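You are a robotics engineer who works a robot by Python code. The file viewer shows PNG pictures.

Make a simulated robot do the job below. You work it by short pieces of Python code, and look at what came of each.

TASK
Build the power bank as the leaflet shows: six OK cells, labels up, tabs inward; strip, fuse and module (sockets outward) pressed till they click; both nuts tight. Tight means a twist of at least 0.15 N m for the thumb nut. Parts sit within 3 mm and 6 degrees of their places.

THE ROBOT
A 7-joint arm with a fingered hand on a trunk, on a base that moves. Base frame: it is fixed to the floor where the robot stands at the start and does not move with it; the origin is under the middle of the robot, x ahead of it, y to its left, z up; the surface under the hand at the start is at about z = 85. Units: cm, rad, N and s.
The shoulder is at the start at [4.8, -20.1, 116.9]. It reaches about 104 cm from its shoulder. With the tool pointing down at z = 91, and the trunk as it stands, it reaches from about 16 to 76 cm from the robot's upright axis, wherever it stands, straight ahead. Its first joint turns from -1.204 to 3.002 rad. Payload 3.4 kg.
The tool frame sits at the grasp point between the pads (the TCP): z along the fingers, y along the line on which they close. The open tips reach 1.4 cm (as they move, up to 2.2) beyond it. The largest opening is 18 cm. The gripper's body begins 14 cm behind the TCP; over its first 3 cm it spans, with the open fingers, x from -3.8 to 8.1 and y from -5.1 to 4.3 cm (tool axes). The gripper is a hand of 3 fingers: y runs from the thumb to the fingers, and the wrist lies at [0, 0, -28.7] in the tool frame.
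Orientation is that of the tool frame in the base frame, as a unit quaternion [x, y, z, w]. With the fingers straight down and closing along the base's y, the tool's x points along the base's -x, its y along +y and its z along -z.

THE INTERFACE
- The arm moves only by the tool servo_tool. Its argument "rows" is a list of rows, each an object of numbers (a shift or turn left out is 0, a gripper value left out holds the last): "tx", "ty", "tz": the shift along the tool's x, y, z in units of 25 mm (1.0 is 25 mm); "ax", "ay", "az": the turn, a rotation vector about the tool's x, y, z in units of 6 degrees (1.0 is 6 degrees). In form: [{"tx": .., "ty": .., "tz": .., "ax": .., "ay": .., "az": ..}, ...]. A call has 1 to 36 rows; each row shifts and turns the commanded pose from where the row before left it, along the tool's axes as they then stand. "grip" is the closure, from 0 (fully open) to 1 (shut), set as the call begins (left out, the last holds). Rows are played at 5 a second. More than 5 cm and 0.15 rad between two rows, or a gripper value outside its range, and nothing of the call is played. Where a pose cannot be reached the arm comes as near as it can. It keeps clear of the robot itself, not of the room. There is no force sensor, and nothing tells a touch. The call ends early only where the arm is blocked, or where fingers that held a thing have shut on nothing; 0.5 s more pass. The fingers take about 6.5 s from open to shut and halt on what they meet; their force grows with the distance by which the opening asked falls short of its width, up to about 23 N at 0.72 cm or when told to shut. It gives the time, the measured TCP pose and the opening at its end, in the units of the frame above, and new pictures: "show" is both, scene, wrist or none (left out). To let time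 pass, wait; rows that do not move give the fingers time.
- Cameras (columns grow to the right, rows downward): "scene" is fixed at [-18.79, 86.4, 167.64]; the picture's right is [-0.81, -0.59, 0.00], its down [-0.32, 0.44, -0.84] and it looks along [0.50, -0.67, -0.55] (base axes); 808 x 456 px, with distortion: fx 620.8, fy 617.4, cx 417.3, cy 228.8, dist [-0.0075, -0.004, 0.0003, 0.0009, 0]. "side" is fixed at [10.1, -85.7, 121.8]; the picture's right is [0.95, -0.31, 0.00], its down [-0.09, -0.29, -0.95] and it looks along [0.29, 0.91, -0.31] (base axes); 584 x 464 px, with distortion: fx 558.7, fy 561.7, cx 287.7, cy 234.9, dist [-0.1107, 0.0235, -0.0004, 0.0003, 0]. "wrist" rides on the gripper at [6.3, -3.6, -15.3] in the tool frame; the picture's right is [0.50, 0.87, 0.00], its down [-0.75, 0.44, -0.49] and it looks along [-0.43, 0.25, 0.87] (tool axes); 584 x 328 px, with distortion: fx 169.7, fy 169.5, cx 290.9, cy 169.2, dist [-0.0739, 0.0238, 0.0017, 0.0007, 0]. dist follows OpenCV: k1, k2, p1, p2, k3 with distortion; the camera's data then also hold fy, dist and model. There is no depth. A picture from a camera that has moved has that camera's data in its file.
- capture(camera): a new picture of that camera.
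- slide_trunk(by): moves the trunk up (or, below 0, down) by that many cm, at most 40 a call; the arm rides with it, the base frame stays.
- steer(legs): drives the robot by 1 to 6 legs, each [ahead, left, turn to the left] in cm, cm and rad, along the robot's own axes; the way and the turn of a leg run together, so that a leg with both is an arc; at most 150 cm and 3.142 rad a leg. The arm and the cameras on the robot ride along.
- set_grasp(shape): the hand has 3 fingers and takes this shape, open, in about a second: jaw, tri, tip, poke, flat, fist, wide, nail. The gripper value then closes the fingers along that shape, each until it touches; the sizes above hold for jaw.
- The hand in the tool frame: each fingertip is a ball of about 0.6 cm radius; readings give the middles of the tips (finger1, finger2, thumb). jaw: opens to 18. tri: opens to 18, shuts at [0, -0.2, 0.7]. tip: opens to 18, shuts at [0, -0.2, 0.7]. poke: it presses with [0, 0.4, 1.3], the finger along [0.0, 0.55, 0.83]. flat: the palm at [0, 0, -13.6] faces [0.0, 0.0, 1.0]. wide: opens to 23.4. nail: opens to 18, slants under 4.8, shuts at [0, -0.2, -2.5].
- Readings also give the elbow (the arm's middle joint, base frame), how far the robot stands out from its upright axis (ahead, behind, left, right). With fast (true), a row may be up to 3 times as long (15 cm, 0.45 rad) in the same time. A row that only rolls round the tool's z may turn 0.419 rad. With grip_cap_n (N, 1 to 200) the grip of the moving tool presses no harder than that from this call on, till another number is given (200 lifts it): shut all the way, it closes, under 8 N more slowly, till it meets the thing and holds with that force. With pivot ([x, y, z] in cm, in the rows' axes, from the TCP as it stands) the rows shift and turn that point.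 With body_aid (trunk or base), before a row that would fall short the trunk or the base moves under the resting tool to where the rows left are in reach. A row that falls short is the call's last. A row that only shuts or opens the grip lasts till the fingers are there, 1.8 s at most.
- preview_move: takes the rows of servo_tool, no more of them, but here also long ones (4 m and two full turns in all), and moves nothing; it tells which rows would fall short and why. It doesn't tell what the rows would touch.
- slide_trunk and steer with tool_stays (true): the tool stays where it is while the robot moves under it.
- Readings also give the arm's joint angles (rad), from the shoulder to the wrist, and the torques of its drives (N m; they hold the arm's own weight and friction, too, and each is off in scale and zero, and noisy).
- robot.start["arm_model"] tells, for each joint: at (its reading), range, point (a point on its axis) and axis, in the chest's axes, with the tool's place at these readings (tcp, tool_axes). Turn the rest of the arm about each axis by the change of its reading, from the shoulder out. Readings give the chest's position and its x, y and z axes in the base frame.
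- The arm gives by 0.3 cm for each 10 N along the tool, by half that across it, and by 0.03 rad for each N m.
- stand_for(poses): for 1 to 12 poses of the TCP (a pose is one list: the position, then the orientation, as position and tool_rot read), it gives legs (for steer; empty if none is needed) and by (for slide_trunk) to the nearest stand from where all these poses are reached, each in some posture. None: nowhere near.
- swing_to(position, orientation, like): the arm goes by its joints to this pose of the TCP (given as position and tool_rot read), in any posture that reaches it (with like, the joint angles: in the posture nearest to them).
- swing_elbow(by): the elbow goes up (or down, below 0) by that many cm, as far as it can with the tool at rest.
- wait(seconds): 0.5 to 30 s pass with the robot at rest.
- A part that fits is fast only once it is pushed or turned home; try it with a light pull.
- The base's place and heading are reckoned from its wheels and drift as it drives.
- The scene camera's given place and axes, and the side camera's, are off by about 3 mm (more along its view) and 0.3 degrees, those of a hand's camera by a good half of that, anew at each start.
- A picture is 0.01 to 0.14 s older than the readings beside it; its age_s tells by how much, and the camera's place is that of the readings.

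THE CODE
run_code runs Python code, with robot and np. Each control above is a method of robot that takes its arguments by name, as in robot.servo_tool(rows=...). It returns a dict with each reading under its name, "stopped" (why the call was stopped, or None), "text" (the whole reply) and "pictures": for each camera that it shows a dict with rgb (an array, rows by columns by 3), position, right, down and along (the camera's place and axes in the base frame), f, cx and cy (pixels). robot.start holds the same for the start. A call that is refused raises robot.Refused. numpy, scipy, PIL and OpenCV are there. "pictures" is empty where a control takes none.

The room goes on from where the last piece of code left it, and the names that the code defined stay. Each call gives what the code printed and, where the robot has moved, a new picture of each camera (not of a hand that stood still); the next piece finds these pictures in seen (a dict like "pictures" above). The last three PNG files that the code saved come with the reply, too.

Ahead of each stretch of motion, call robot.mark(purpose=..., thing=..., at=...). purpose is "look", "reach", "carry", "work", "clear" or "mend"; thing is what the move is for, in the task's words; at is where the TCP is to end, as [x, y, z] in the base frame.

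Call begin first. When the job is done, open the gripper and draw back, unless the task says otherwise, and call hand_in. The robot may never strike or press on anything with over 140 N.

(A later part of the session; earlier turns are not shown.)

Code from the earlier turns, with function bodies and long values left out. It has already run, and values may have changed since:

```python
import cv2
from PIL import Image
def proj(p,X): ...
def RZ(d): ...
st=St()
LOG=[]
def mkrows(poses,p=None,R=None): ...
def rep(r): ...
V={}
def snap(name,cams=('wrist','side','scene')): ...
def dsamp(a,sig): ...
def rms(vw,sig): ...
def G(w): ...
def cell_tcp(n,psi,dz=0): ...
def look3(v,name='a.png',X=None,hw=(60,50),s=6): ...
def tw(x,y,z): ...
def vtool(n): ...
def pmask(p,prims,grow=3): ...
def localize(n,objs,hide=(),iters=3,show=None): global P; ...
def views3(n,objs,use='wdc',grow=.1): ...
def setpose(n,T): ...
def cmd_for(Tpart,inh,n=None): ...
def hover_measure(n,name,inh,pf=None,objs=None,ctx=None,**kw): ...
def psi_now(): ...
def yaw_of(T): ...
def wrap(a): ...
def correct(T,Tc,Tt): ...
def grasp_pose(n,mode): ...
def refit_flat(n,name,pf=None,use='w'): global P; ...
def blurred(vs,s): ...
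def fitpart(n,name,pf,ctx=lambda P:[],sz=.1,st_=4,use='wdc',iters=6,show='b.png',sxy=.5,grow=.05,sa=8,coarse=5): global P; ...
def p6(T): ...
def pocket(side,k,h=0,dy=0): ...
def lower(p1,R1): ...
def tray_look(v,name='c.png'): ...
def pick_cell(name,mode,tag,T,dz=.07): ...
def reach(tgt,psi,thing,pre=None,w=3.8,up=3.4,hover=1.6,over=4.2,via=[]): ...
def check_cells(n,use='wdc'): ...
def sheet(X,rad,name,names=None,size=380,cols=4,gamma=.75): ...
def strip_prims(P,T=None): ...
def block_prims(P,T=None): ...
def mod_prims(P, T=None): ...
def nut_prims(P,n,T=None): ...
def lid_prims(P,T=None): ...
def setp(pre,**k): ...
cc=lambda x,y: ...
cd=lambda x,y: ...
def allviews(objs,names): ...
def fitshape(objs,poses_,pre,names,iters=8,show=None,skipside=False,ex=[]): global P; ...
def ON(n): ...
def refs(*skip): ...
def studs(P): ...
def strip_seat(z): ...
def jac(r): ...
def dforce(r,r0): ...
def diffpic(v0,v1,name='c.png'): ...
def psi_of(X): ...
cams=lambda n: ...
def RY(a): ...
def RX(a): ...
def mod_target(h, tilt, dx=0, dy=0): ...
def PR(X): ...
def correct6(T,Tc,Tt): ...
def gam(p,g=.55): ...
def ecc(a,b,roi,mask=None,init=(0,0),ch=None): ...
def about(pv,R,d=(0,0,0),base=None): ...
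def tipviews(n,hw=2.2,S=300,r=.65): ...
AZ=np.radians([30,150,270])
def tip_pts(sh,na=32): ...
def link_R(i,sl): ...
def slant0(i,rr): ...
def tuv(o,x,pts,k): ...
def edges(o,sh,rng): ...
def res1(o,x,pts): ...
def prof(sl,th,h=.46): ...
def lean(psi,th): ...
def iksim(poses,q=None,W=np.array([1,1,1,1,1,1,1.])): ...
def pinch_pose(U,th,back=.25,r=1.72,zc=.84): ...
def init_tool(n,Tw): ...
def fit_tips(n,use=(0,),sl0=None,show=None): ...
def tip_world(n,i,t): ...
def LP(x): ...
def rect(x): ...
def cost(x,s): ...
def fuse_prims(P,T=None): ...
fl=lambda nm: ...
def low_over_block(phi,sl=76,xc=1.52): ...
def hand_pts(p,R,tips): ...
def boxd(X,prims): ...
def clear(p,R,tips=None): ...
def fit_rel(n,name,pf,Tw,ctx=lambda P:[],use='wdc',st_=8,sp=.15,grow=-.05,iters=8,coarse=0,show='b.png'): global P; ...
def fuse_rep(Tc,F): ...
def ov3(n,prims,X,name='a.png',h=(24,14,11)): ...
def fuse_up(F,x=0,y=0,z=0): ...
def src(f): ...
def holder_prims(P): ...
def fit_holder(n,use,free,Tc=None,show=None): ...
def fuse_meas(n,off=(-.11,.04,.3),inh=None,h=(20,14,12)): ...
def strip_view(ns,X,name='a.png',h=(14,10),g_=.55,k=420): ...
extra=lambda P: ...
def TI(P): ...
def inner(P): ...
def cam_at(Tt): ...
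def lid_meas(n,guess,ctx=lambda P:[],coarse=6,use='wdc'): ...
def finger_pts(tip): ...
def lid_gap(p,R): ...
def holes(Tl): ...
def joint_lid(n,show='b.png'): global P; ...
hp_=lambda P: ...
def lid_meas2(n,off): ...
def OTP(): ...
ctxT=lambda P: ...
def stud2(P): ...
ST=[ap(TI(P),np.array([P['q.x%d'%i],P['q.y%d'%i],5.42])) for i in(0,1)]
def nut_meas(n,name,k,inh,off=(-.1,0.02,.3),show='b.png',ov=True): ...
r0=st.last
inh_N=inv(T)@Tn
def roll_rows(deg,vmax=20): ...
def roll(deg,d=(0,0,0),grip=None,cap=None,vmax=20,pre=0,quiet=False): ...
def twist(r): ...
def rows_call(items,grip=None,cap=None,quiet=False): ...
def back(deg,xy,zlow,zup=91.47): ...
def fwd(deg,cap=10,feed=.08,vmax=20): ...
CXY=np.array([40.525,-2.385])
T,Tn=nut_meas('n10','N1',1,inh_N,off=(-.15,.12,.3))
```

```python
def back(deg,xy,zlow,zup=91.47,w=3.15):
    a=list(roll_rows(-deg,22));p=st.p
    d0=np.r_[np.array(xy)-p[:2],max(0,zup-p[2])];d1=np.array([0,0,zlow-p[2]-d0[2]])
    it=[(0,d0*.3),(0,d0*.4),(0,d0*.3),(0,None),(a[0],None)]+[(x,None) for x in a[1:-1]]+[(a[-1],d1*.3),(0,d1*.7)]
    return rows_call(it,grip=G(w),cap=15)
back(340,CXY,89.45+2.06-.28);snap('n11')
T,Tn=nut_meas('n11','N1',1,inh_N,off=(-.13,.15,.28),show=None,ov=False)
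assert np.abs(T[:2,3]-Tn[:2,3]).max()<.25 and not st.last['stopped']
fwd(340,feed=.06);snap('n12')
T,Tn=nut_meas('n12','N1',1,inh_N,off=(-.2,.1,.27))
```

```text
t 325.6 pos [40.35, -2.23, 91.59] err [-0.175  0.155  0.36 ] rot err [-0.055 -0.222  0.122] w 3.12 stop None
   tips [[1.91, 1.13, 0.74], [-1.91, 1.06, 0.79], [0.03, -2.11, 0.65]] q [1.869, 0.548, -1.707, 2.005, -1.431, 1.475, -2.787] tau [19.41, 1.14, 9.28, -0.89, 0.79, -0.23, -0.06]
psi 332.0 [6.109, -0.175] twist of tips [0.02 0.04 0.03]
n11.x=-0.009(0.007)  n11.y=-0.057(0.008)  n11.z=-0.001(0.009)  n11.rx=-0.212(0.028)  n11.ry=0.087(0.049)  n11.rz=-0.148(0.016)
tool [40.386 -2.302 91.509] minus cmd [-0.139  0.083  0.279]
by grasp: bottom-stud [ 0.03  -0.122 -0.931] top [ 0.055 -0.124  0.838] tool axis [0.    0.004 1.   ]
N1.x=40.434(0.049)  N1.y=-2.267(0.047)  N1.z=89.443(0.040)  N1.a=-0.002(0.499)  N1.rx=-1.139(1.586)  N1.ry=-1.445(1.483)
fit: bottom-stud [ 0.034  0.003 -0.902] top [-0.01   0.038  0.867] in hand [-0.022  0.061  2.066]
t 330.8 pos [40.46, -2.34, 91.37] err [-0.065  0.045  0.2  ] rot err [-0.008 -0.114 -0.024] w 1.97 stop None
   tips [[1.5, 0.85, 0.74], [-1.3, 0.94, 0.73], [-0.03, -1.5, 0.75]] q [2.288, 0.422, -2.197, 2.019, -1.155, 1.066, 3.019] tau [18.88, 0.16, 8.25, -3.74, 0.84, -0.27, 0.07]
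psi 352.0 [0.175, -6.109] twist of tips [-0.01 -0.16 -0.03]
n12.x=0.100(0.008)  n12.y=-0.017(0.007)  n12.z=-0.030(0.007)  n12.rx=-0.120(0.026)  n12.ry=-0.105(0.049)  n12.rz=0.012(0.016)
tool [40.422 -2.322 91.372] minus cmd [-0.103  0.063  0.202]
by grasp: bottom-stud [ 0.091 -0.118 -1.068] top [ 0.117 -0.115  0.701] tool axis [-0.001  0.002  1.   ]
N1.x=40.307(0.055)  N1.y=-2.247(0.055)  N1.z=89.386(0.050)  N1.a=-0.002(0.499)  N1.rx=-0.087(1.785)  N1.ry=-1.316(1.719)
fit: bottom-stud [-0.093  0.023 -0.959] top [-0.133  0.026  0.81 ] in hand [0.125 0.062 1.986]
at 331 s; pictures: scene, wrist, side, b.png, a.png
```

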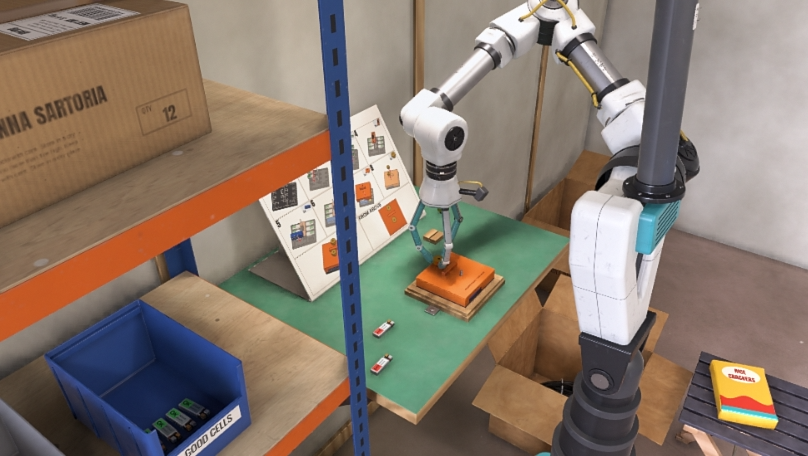

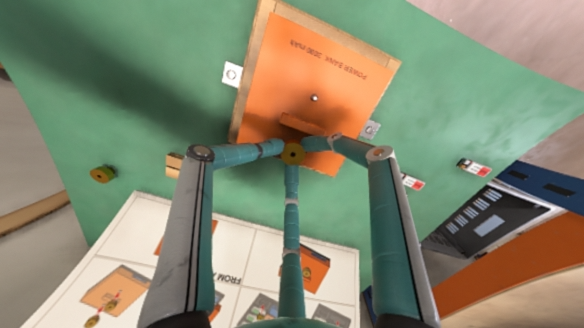

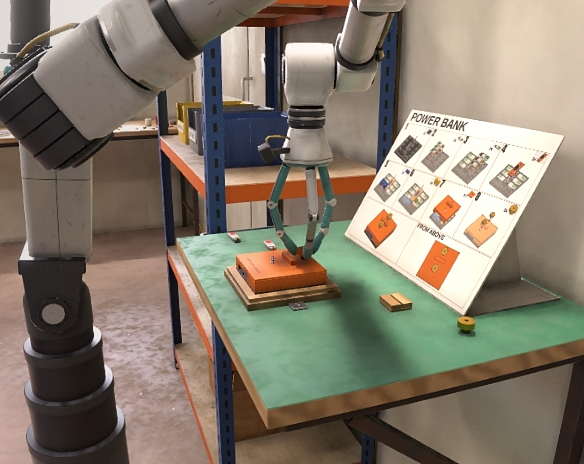

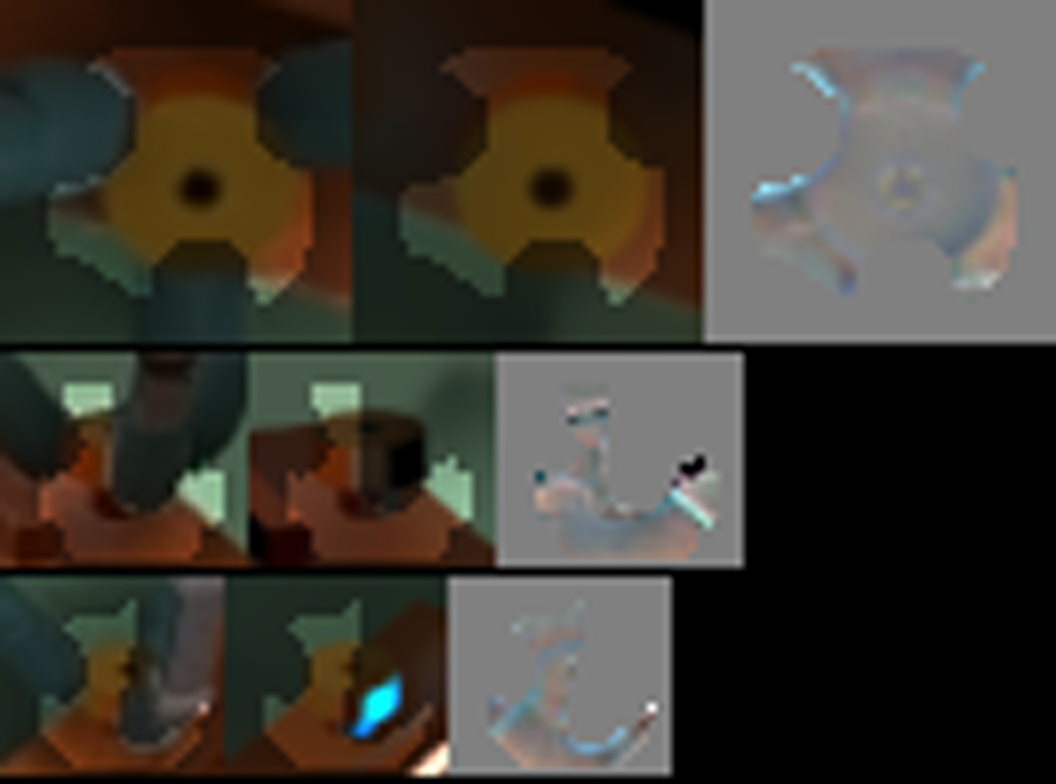

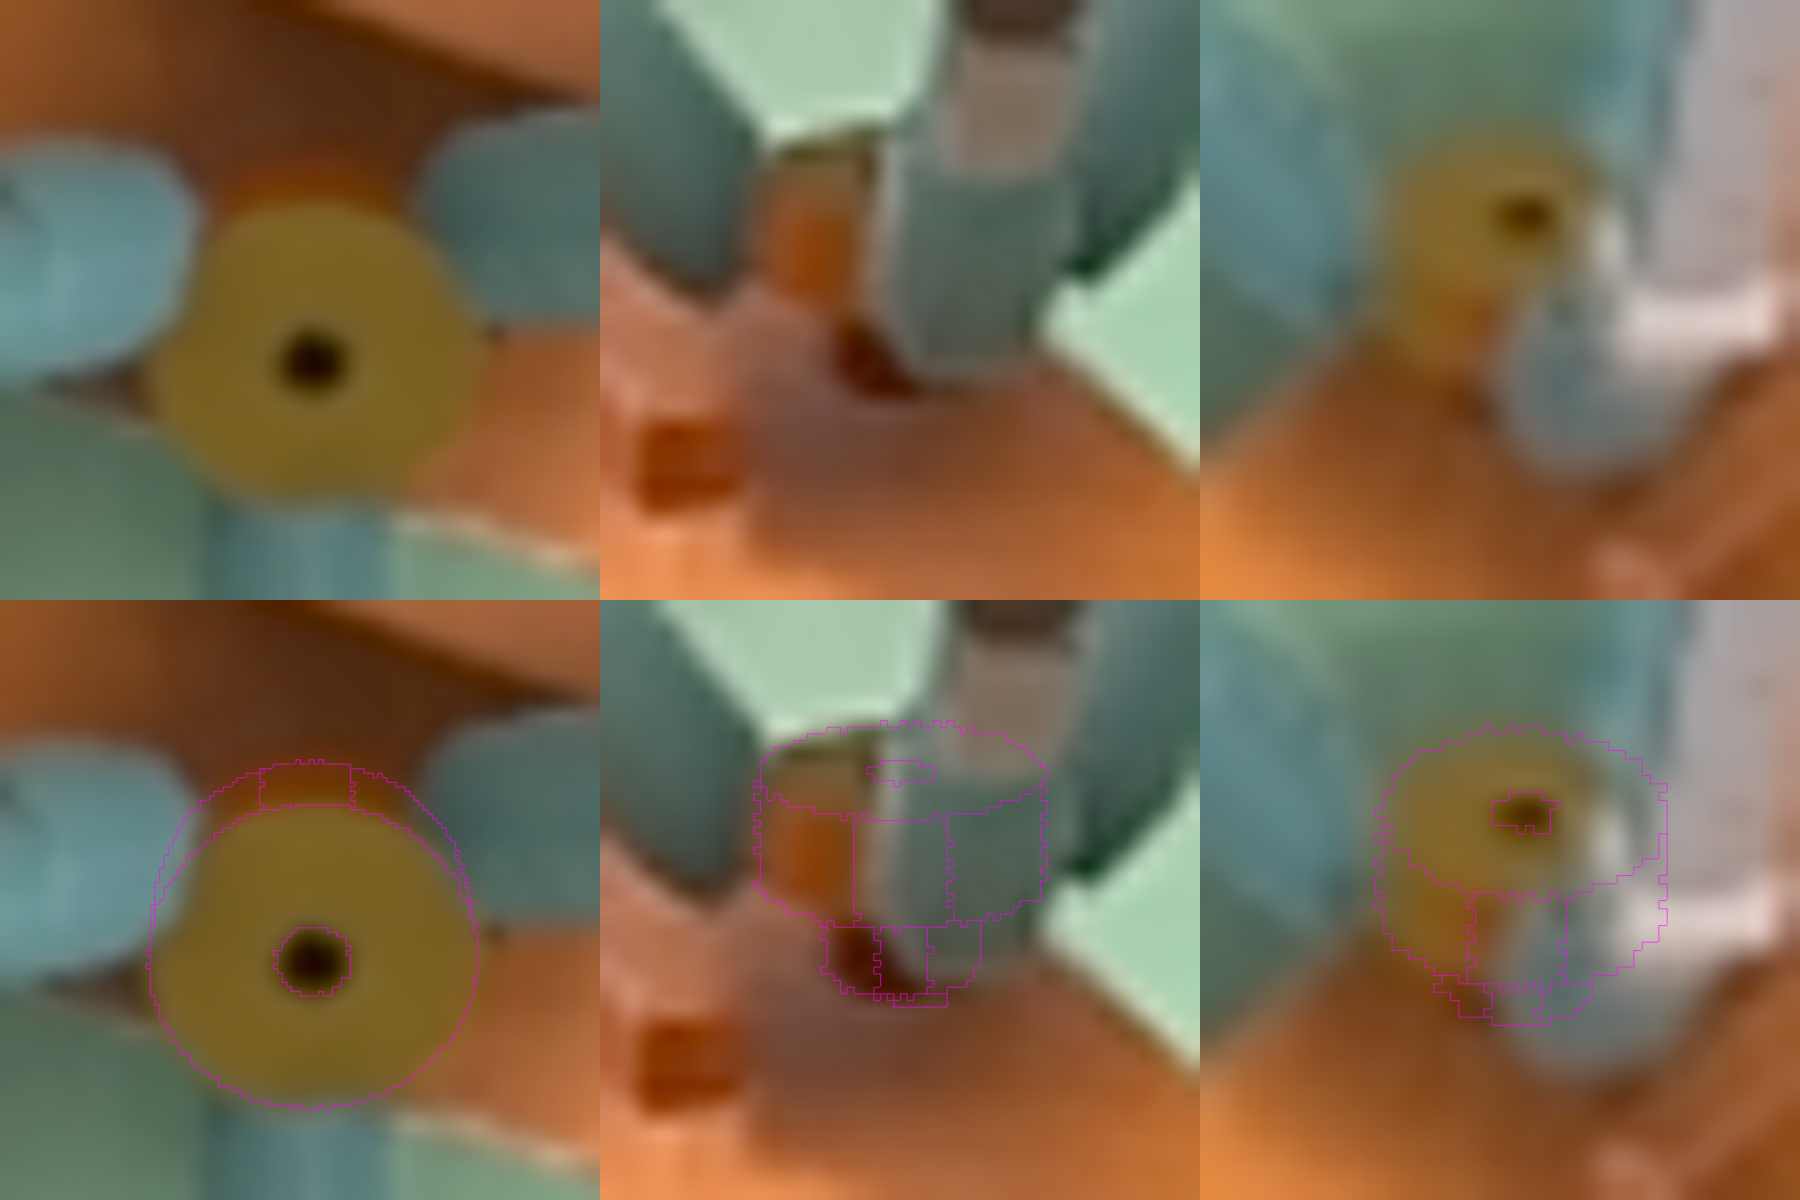

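```python
CXY=np.array([40.50,-2.37])
back(340,CXY,89.38+2.06-.28);snap('n13')
T,Tn=nut_meas('n13','N1',1,inh_N,off=(-.13,.12,.28),show=None,ov=False)
assert np.abs(T[:2,3]-Tn[:2,3]).max()<.25 and not st.last['stopped']
fwd(175,feed=.04);snap('n14')
T,Tn=nut_meas('n14','N1',1,inh_N,off=(-.15,.1,.27))
def gapview(ns,k,name='c.png'):
    X=ST[k]+[0,0,-.2];rows=[]
    for ci,h_ in((1,11),(2,10)):
        o=[]
        for n in ns:
            p_=cams(n)[ci];u=proj(p_,X).round().astype(int);o.append(cv2.resize(gam(p_,.7)['rgb'][u[1]-h_:u[1]+h_,u[0]-h_:u[0]+h_],(440,440),interpolation=cv2.INTER_CUBIC))
        rows.append(np.hstack(o))
    Image.fromarray(np.vstack(rows)).save(name)
gapview(['n4','n6','n7','n14'],1)
```

```text
t 336.7 pos [40.43, -2.34, 91.39] err [-0.07  0.03  0.23] rot err [-0.194 -0.306 -0.128] w 3.09 stop None
   tips [[1.91, 1.15, 0.87], [-1.86, 1.06, 0.7], [-0.07, -2.21, 0.72]] q [1.871, 0.546, -1.702, 2.005, -1.431, 1.482, -2.78] tau [19.27, -0.31, 8.92, -1.52, 0.8, -0.18, -0.05]
psi 332.0 [6.109, -0.175] twist of tips [ 0.04  0.01 -0.07]
n13.x=-0.050(0.008)  n13.y=-0.029(0.008)  n13.z=-0.012(0.009)  n13.rx=-0.068(0.030)  n13.ry=-0.008(0.055)  n13.rz=-0.097(0.016)
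tool [40.369 -2.272 91.498] minus cmd [-0.131  0.098  0.338]
by grasp: bottom-stud [ 0.019 -0.095 -0.942] top [ 0.039 -0.094  0.828] tool axis [-0.003  0.006  1.   ]
N1.x=40.320(0.057)  N1.y=-2.272(0.054)  N1.z=89.373(0.053)  N1.a=0.004(0.499)  N1.rx=-1.013(1.931)  N1.ry=-1.283(1.758)
fit: bottom-stud [-0.08  -0.002 -0.972] top [-0.119  0.03   0.798] in hand [ 0.054 -0.016  2.125]
t 340.3 pos [40.39, -2.2, 91.42] err [-0.11  0.17  0.3 ] rot err [0.135 0.089 0.043] w 1.98 stop None
   tips [[1.36, 0.91, 0.71], [-1.44, 0.73, 0.71], [0.03, -1.59, 0.73]] q [2.023, 0.525, -1.878, 2.007, -1.34, 1.337, 0.236] tau [19.76, 0.58, 8.87, -1.88, 0.9, 0.26, 0.01]
psi 157.0 [3.142, -3.142] twist of tips [0.11 0.09 0.03]
n14.x=-0.037(0.007)  n14.y=0.059(0.010)  n14.z=0.003(0.007)  n14.rx=0.170(0.034)  n14.ry=0.150(0.054)  n14.rz=-0.048(0.012)
tool [40.394 -2.308 91.372] minus cmd [-0.106  0.062  0.252]
by grasp: bottom-stud [-0.063  0.045 -1.068] top [-0.084  0.047  0.702] tool axis [ 0.003 -0.003  1.   ]
N1.x=40.362(0.050)  N1.y=-2.317(0.049)  N1.z=89.349(0.034)  N1.a=-0.004(0.499)  N1.rx=0.261(1.667)  N1.ry=-0.430(1.684)
fit: bottom-stud [-0.038 -0.047 -0.996] top [-0.052 -0.055  0.774] in hand [-0.019  0.024  2.023]
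at 340 s; pictures: scene, wrist, side, b.png, a.png, c.png
```

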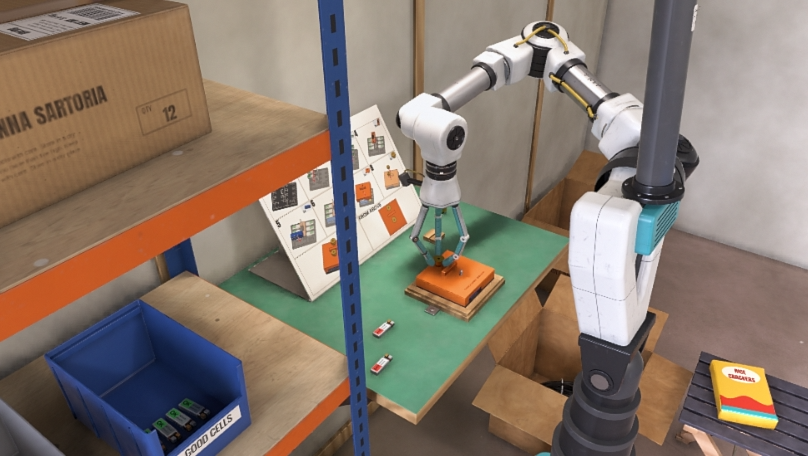

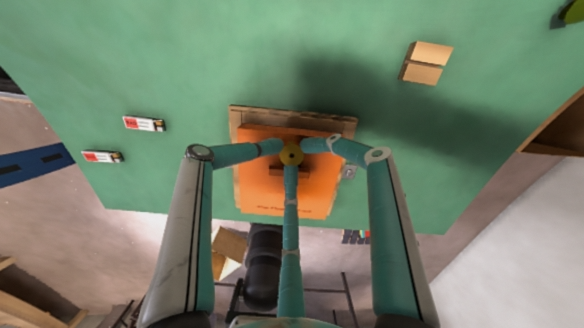

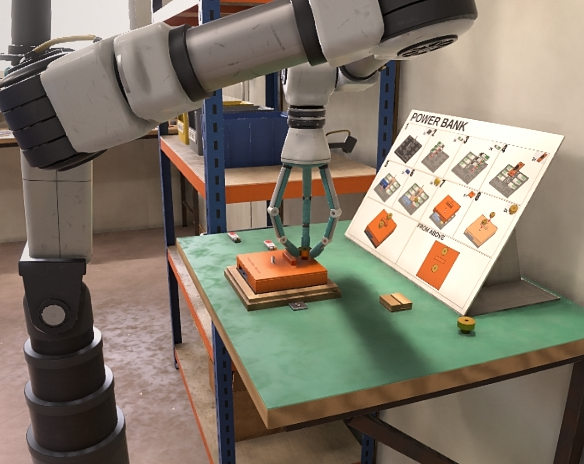

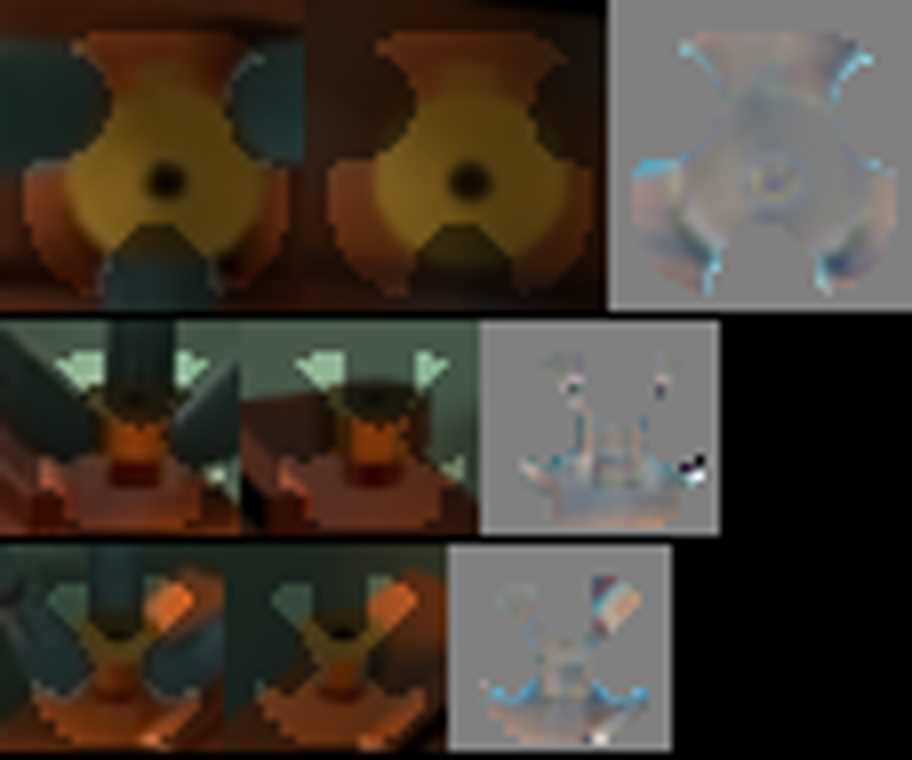

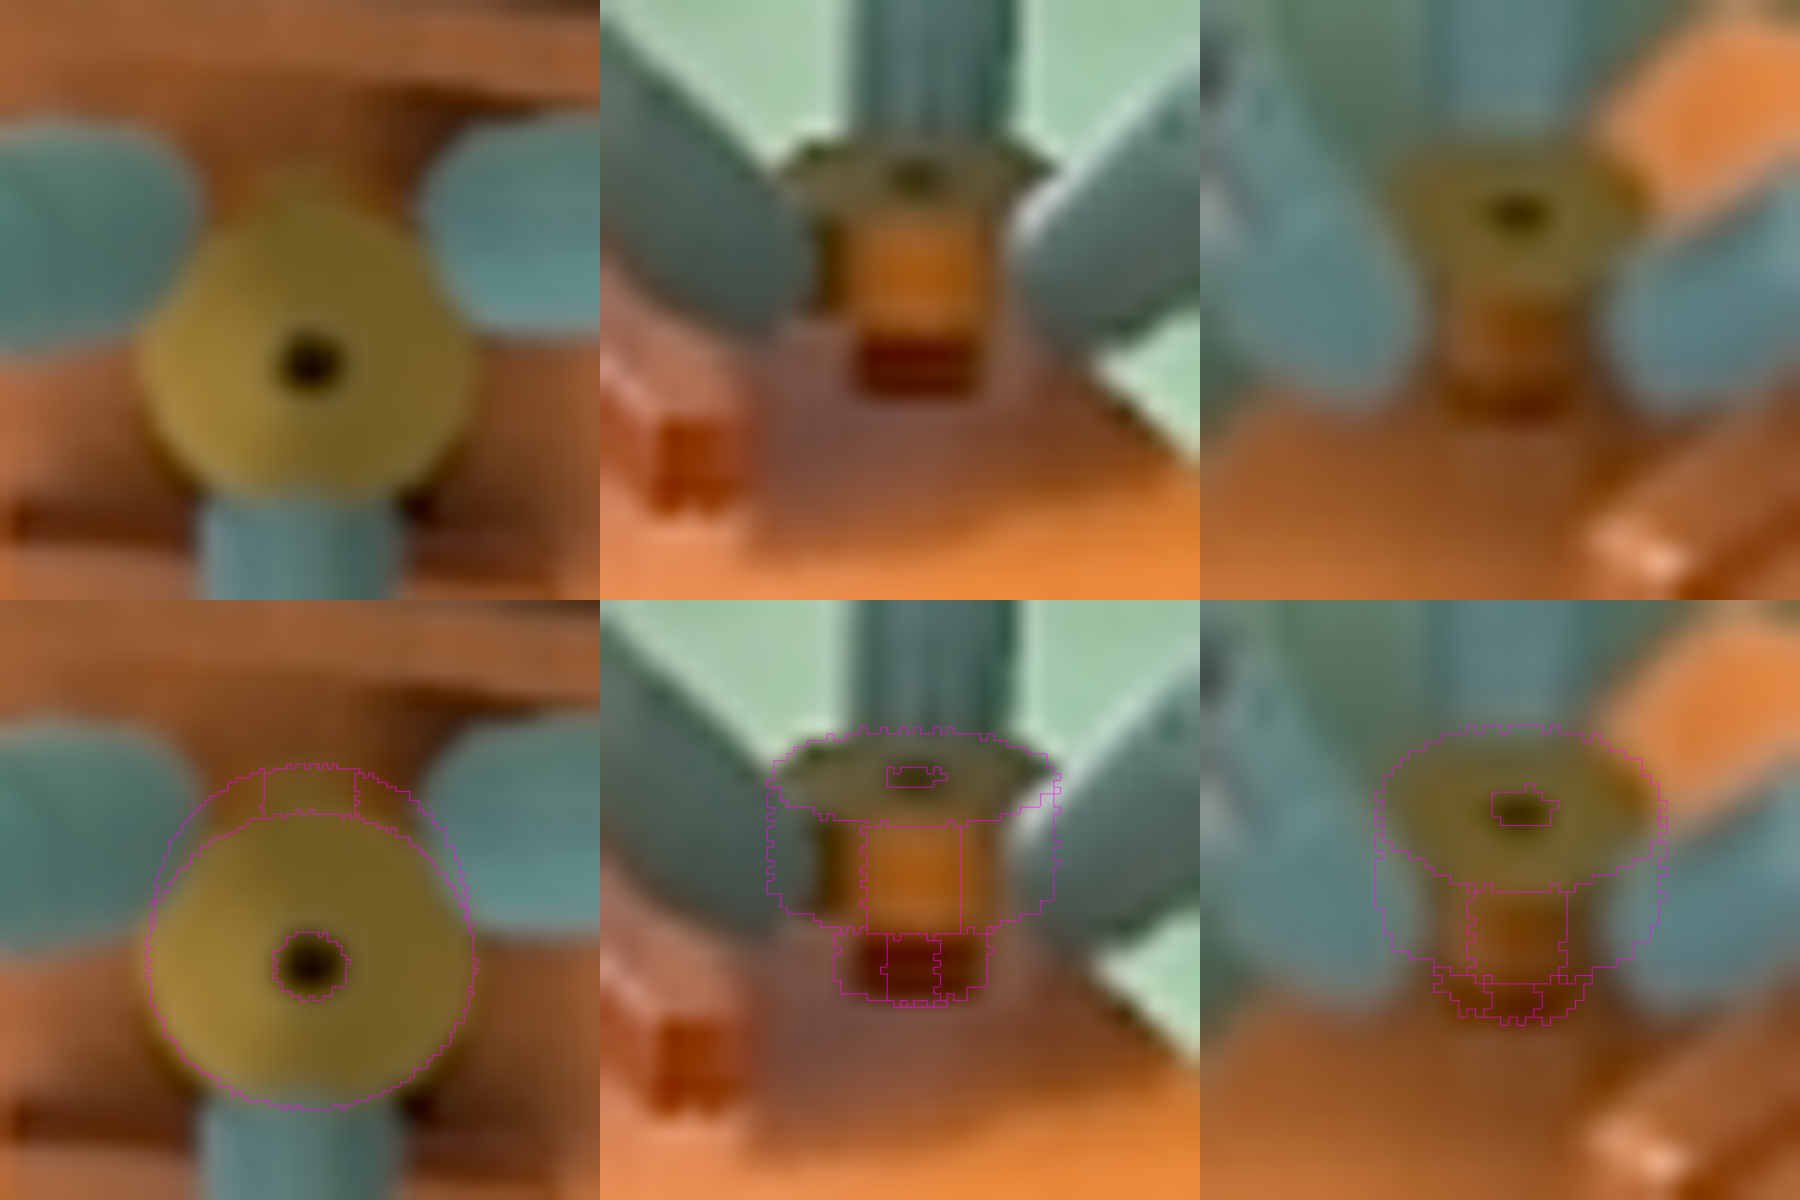

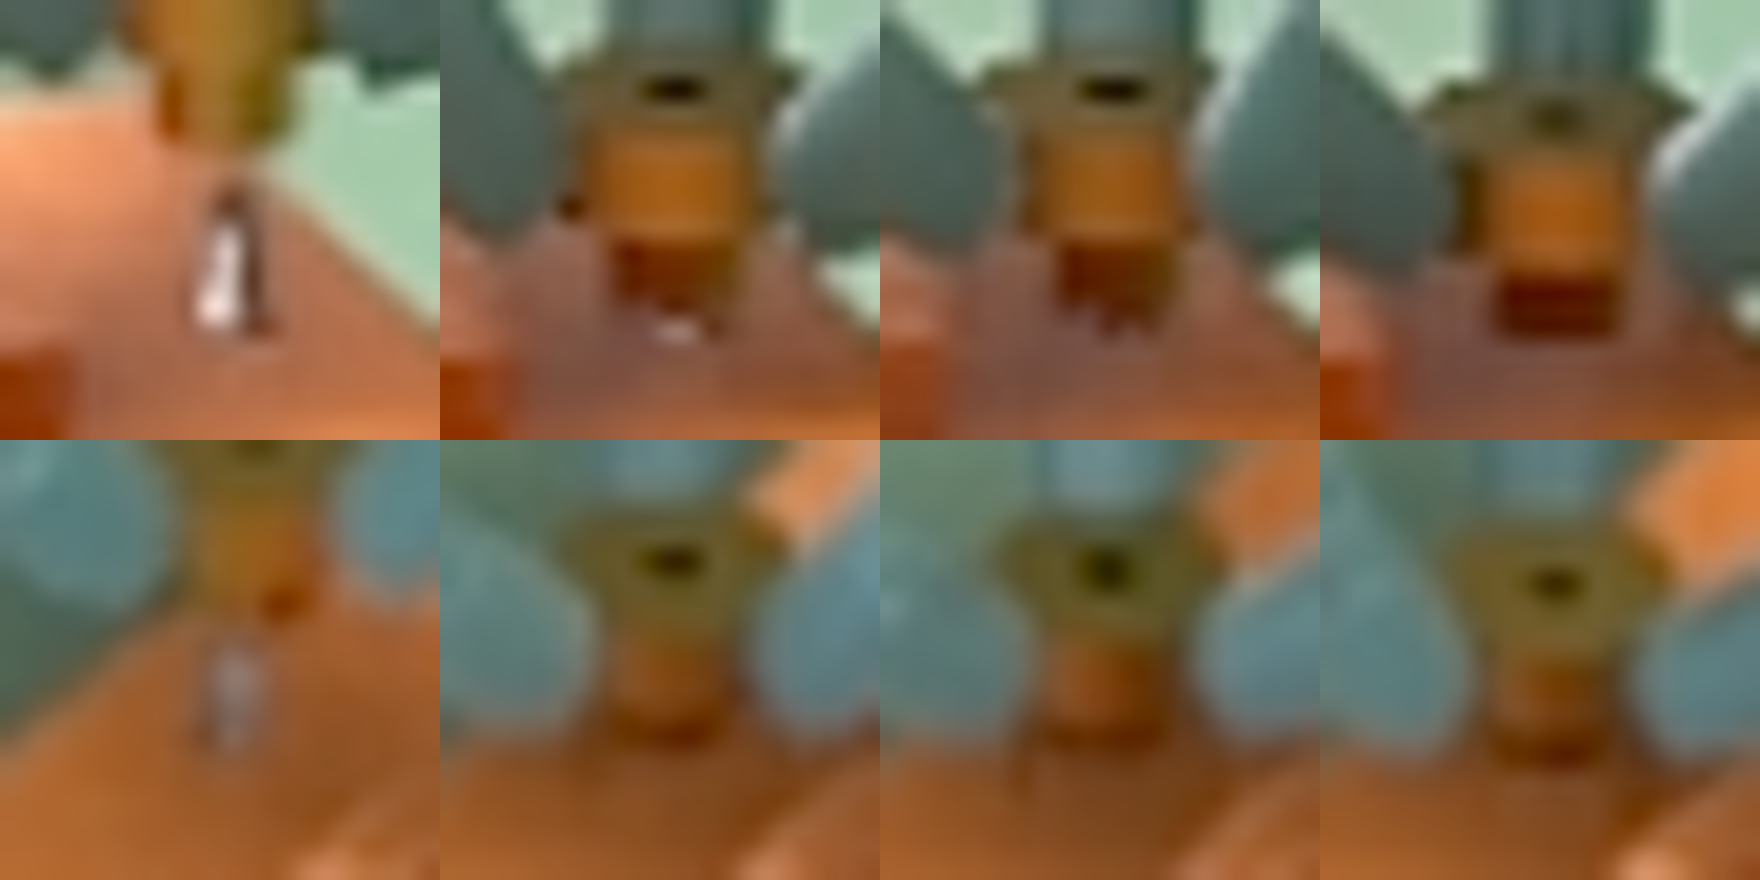

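```python
roll(165,d=[0,0,-.03],vmax=20)
assert abs(twist(st.last).mean())<.15 and not st.last['stopped']
back(340,CXY,89.31+2.04-.28);snap('n15')
T,Tn=nut_meas('n15','N1',1,inh_N,off=(-.13,.1,.28),show=None,ov=False)
assert np.abs(T[:2,3]-Tn[:2,3]).max()<.25 and not st.last['stopped']
fwd(175,feed=.04);snap('n16')
T,Tn=nut_meas('n16','N1',1,inh_N,off=(-.12,.08,.27),show=None)
gapview(['n6','n7','n14','n16'],1)
```

```text
t 343.1 pos [40.38, -2.22, 91.37] err [-0.12  0.15  0.28] rot err [-0.024 -0.343  0.09 ] w 2.03 stop None
   tips [[1.37, 0.94, 0.7], [-1.4, 0.79, 0.66], [0.03, -1.59, 0.73]] q [2.286, 0.422, -2.194, 2.021, -1.161, 1.068, 3.023] tau [19.27, 0.6, 7.26, -3.05, 0.68, -0.45, 0.0]
psi 352.0 [0.175, -6.109] twist of tips [0.13 0.02 0.03]
t 348.2 pos [40.41, -2.22, 91.39] err [-0.09  0.15  0.32] rot err [-0.25  -0.056  0.233] w 3.07 stop None
   tips [[1.86, 1.09, 0.71], [-1.94, 1.1, 0.68], [-0.03, -2.13, 0.69]] q [1.861, 0.546, -1.702, 2.004, -1.436, 1.482, -2.789] tau [18.96, 0.84, 9.84, -1.85, 1.0, -0.21, -0.09]
psi 332.0 [6.109, -0.175] twist of tips [ 0.01  0.02 -0.03]
n15.x=-0.058(0.007)  n15.y=0.077(0.008)  n15.z=-0.016(0.009)  n15.rx=-0.133(0.029)  n15.ry=0.033(0.051)  n15.rz=0.008(0.017)
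tool [40.388 -2.285 91.374] minus cmd [-0.112  0.085  0.304]
by grasp: bottom-stud [ 0.034 -0.11  -1.067] top [ 0.057 -0.107  0.703] tool axis [-0.001  0.007  1.   ]
N1.x=40.398(0.049)  N1.y=-2.277(0.049)  N1.z=89.298(0.046)  N1.a=-0.010(0.497)  N1.rx=-1.205(1.654)  N1.ry=-1.159(1.446)
fit: bottom-stud [-0.002 -0.007 -1.047] top [-0.038  0.03   0.722] in hand [0.003 0.023 2.075]
t 351.9 pos [40.48, -2.27, 91.34] err [-0.02  0.1   0.31] rot err [-0.36  -0.044 -0.069] w 2.13 stop None
   tips [[1.34, 0.68, 0.68], [-1.26, 0.74, 0.75], [0.06, -1.52, 0.65]] q [2.019, 0.518, -1.887, 2.007, -1.347, 1.332, 0.241] tau [20.86, 0.35, 8.82, -3.29, 0.06, 0.04, 0.03]
psi 157.0 [3.142, -3.142] twist of tips [-0.08 -0.01  0.06]
n16.x=-0.171(0.007)  n16.y=0.042(0.009)  n16.z=-0.077(0.007)  n16.rx=0.181(0.031)  n16.ry=0.090(0.053)  n16.rz=0.078(0.011)
tool [40.346 -2.302 91.263] minus cmd [-0.154  0.068  0.233]
by grasp: bottom-stud [-0.107  0.043 -1.178] top [-0.131  0.052  0.592] tool axis [0.001 0.001 1.   ]
N1.x=40.385(0.057)  N1.y=-2.344(0.062)  N1.z=89.245(0.043)  N1.a=0.001(0.499)  N1.rx=-0.419(2.105)  N1.ry=0.008(1.958)
fit: bottom-stud [-0.015 -0.074 -1.1  ] top [-0.015 -0.061  0.67 ] in hand [0.053 0.021 2.018]
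at 352 s; pictures: scene, wrist, side, a.png, c.png
```

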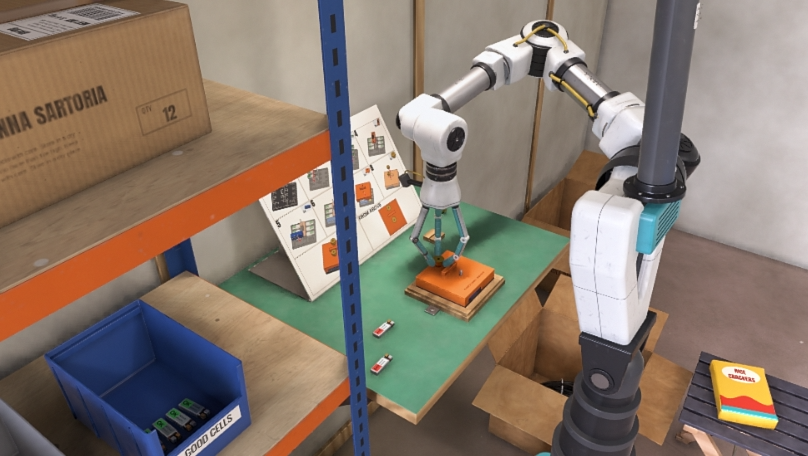

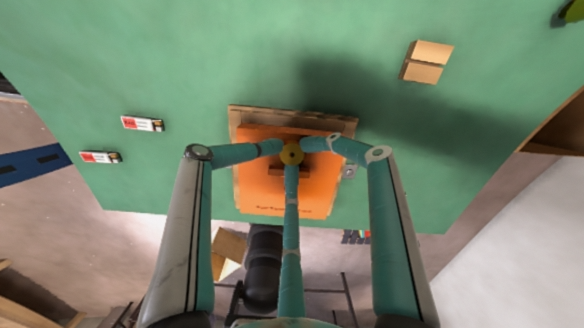

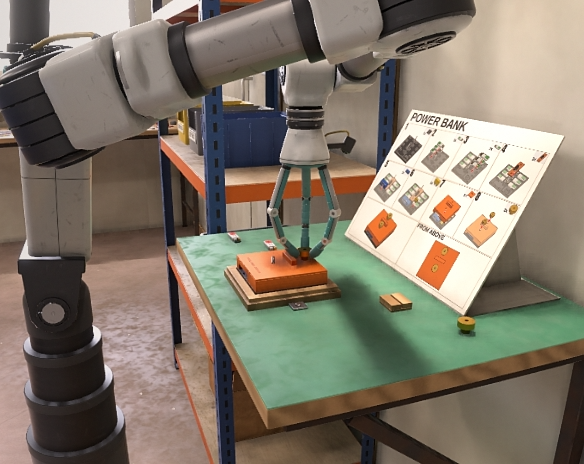

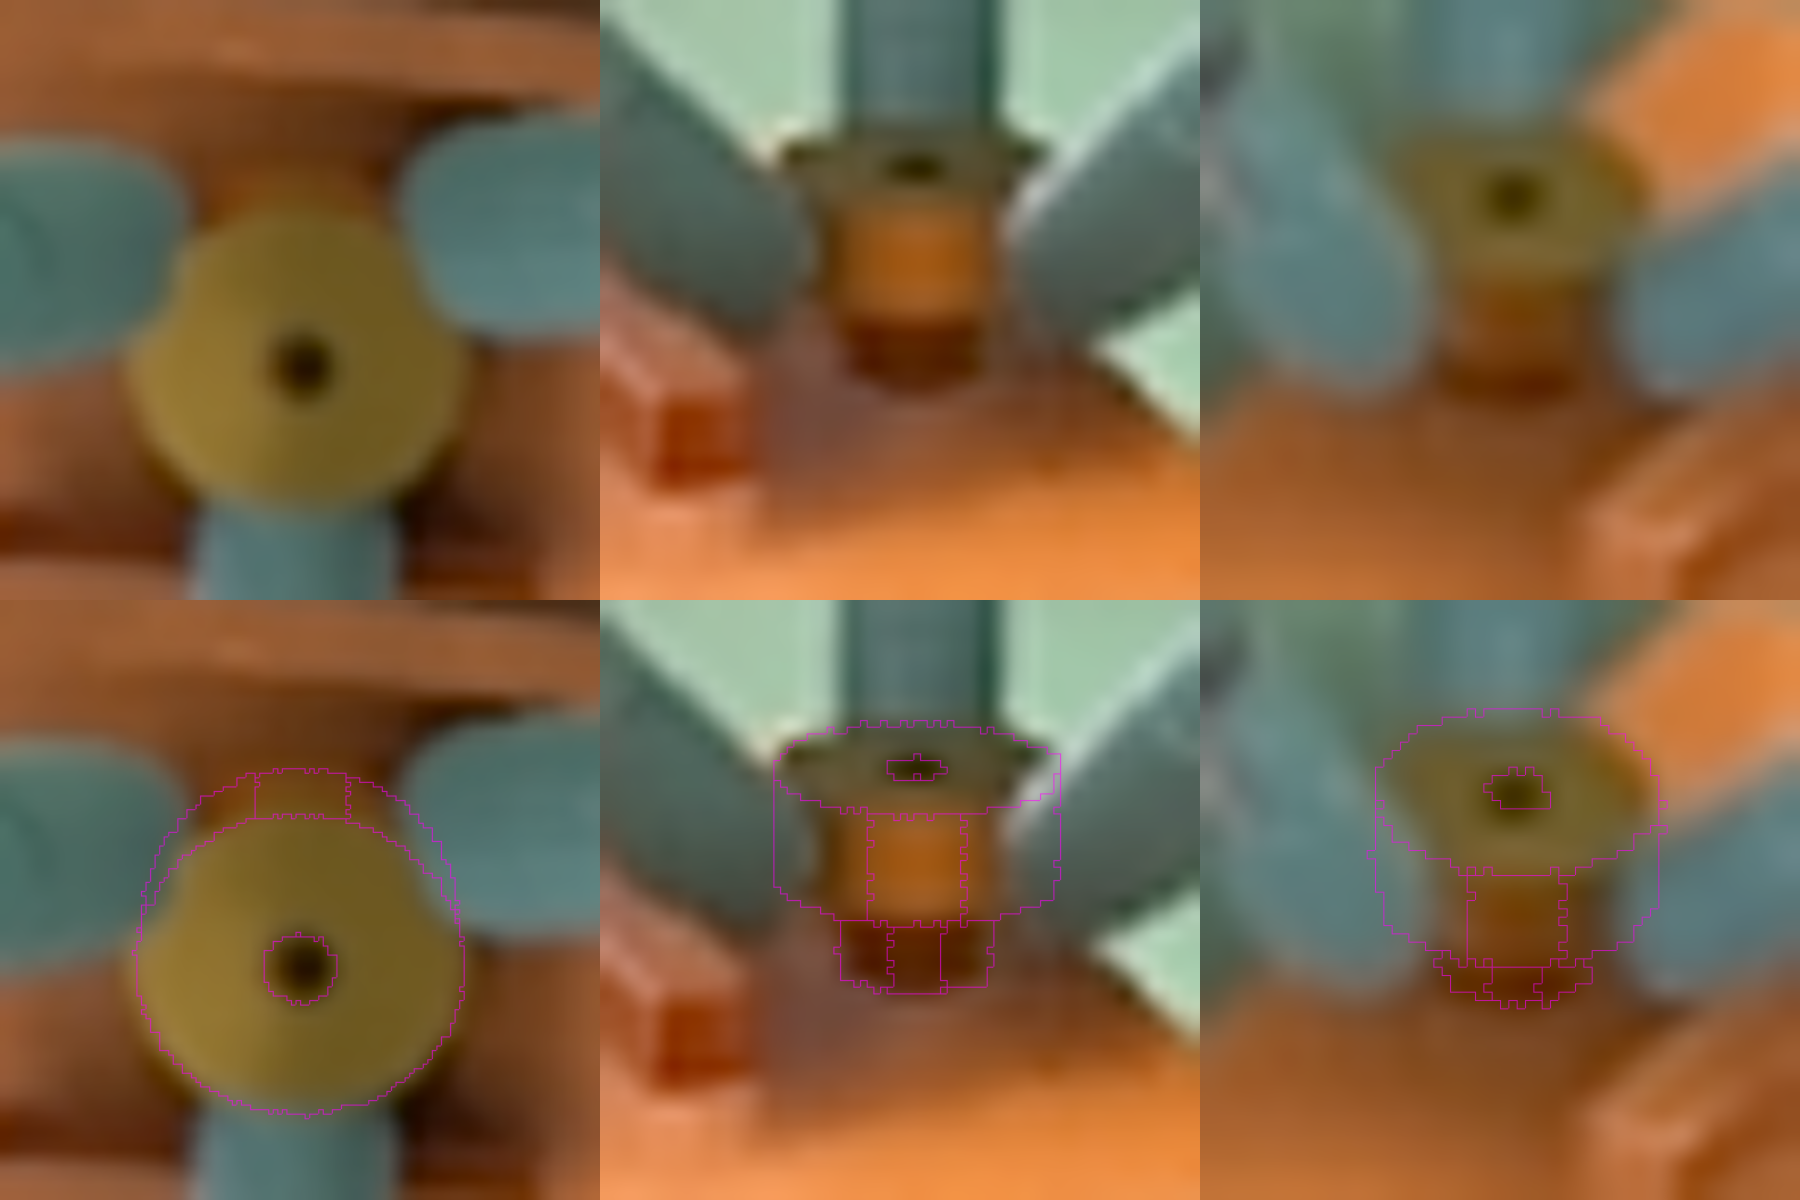

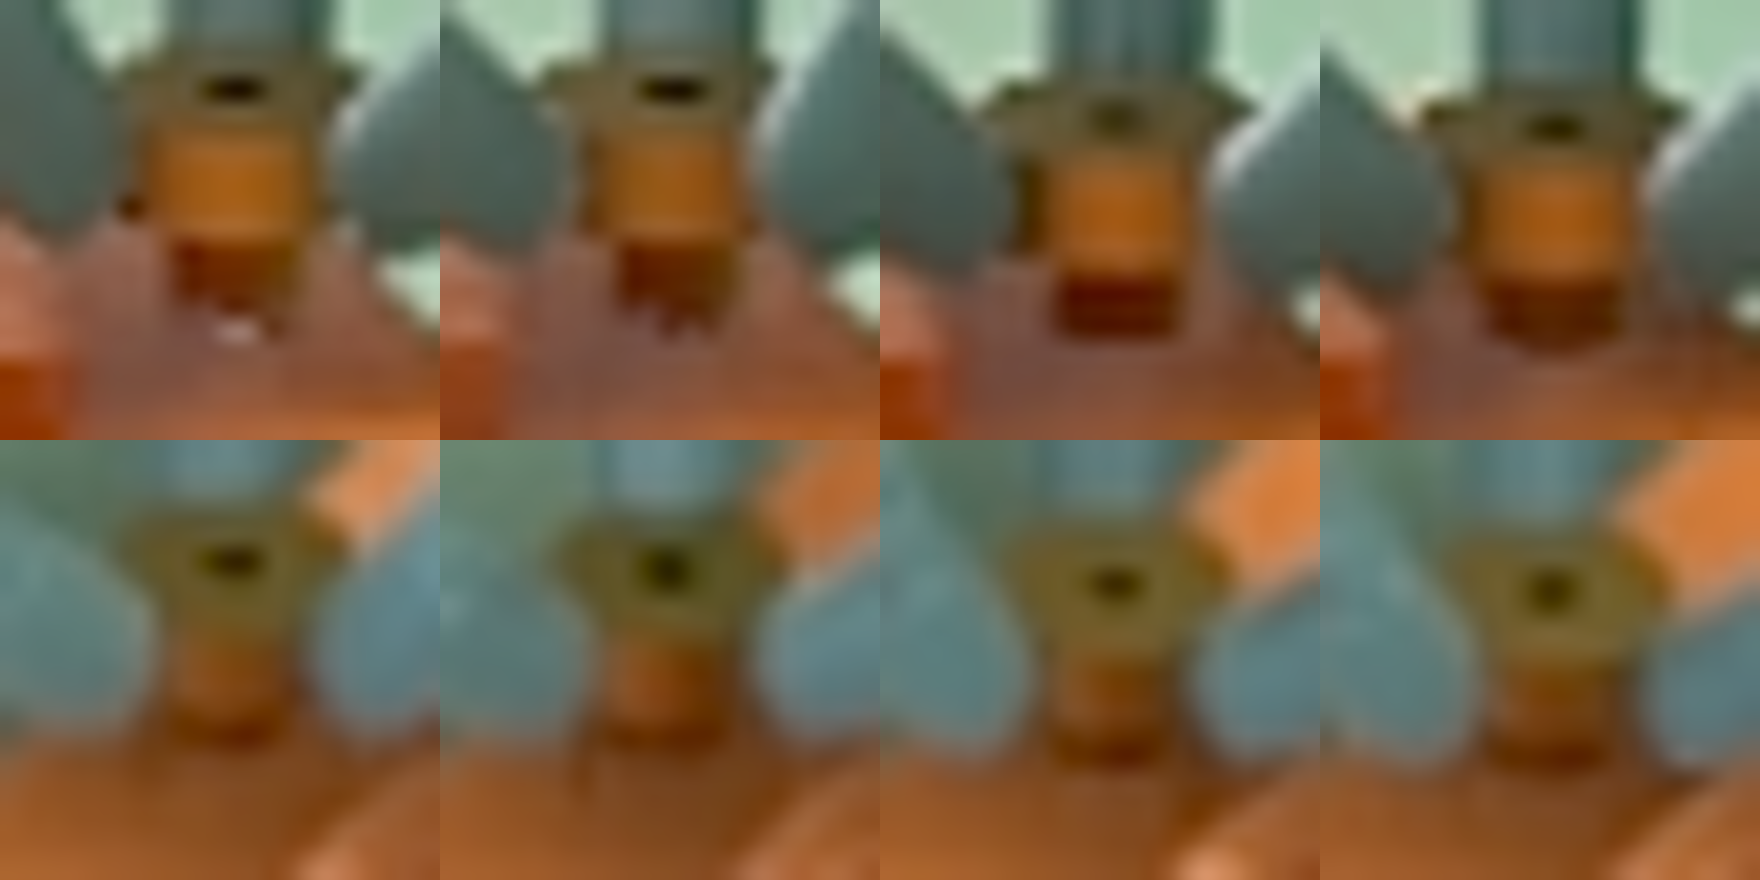

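```python
roll(165,d=[0,0,-.02],vmax=18);snap('n17')
T,Tn=nut_meas('n17','N1',1,inh_N,off=(-.14,.08,.25),show=None)
def lag(n): return (psi_of(vtool(n))-psi_of(V[n]['cmd'][1])+180)%360-180
print([(n,round(lag(n),3),V[n]['r']['joint torques'][6]) for n in ['n7','n8','n10','n12','n14','n16','n17']])
```

```text
t 354.9 pos [40.13, -2.07, 91.45] err [-0.37  0.3   0.44] rot err [0.024 0.343 0.319] w 1.81 stop None
   tips [[0.57, -0.1, 0.27], [-0.97, 1.49, 0.72], [-0.01, -1.26, 0.59]] q [2.281, 0.421, -2.192, 2.016, -1.15, 1.072, 3.012] tau [18.81, 2.02, 5.41, -5.86, -1.09, -0.09, 0.14]
psi 352.0 [0.175, -6.109] twist of tips [-0.37 -0.81 -0.01]
n17.x=0.123(0.010)  n17.y=0.030(0.010)  n17.z=-0.064(0.011)  n17.rx=-0.269(0.050)  n17.ry=-0.055(0.071)  n17.rz=-0.098(0.026)
tool [40.206 -2.082 91.278] minus cmd [-0.294  0.288  0.268]
by grasp: bottom-stud [-0.141  0.115 -1.163] top [-0.101  0.125  0.607] tool axis [0.007 0.006 1.   ]
N1.x=40.277(0.072)  N1.y=-2.390(0.079)  N1.z=89.119(0.108)  N1.a=0.001(0.499)  N1.rx=-0.081(1.974)  N1.ry=1.325(2.370)
fit: bottom-stud [-0.123 -0.12  -1.226] top [-0.082 -0.118  0.543] in hand [-0.126 -0.281  2.16 ]
[('n7', np.float64(0.436), 0.05), ('n8', np.float64(0.175), -0.05), ('n10', np.float64(-0.159), -0.02), ('n12', np.float64(-0.009), 0.07), ('n14', np.float64(0.276), 0.01), ('n16', np.float64(0.28), 0.03), ('n17', np.float64(0.287), 0.14)]
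at 355 s; pictures: scene, wrist, side, a.png
```

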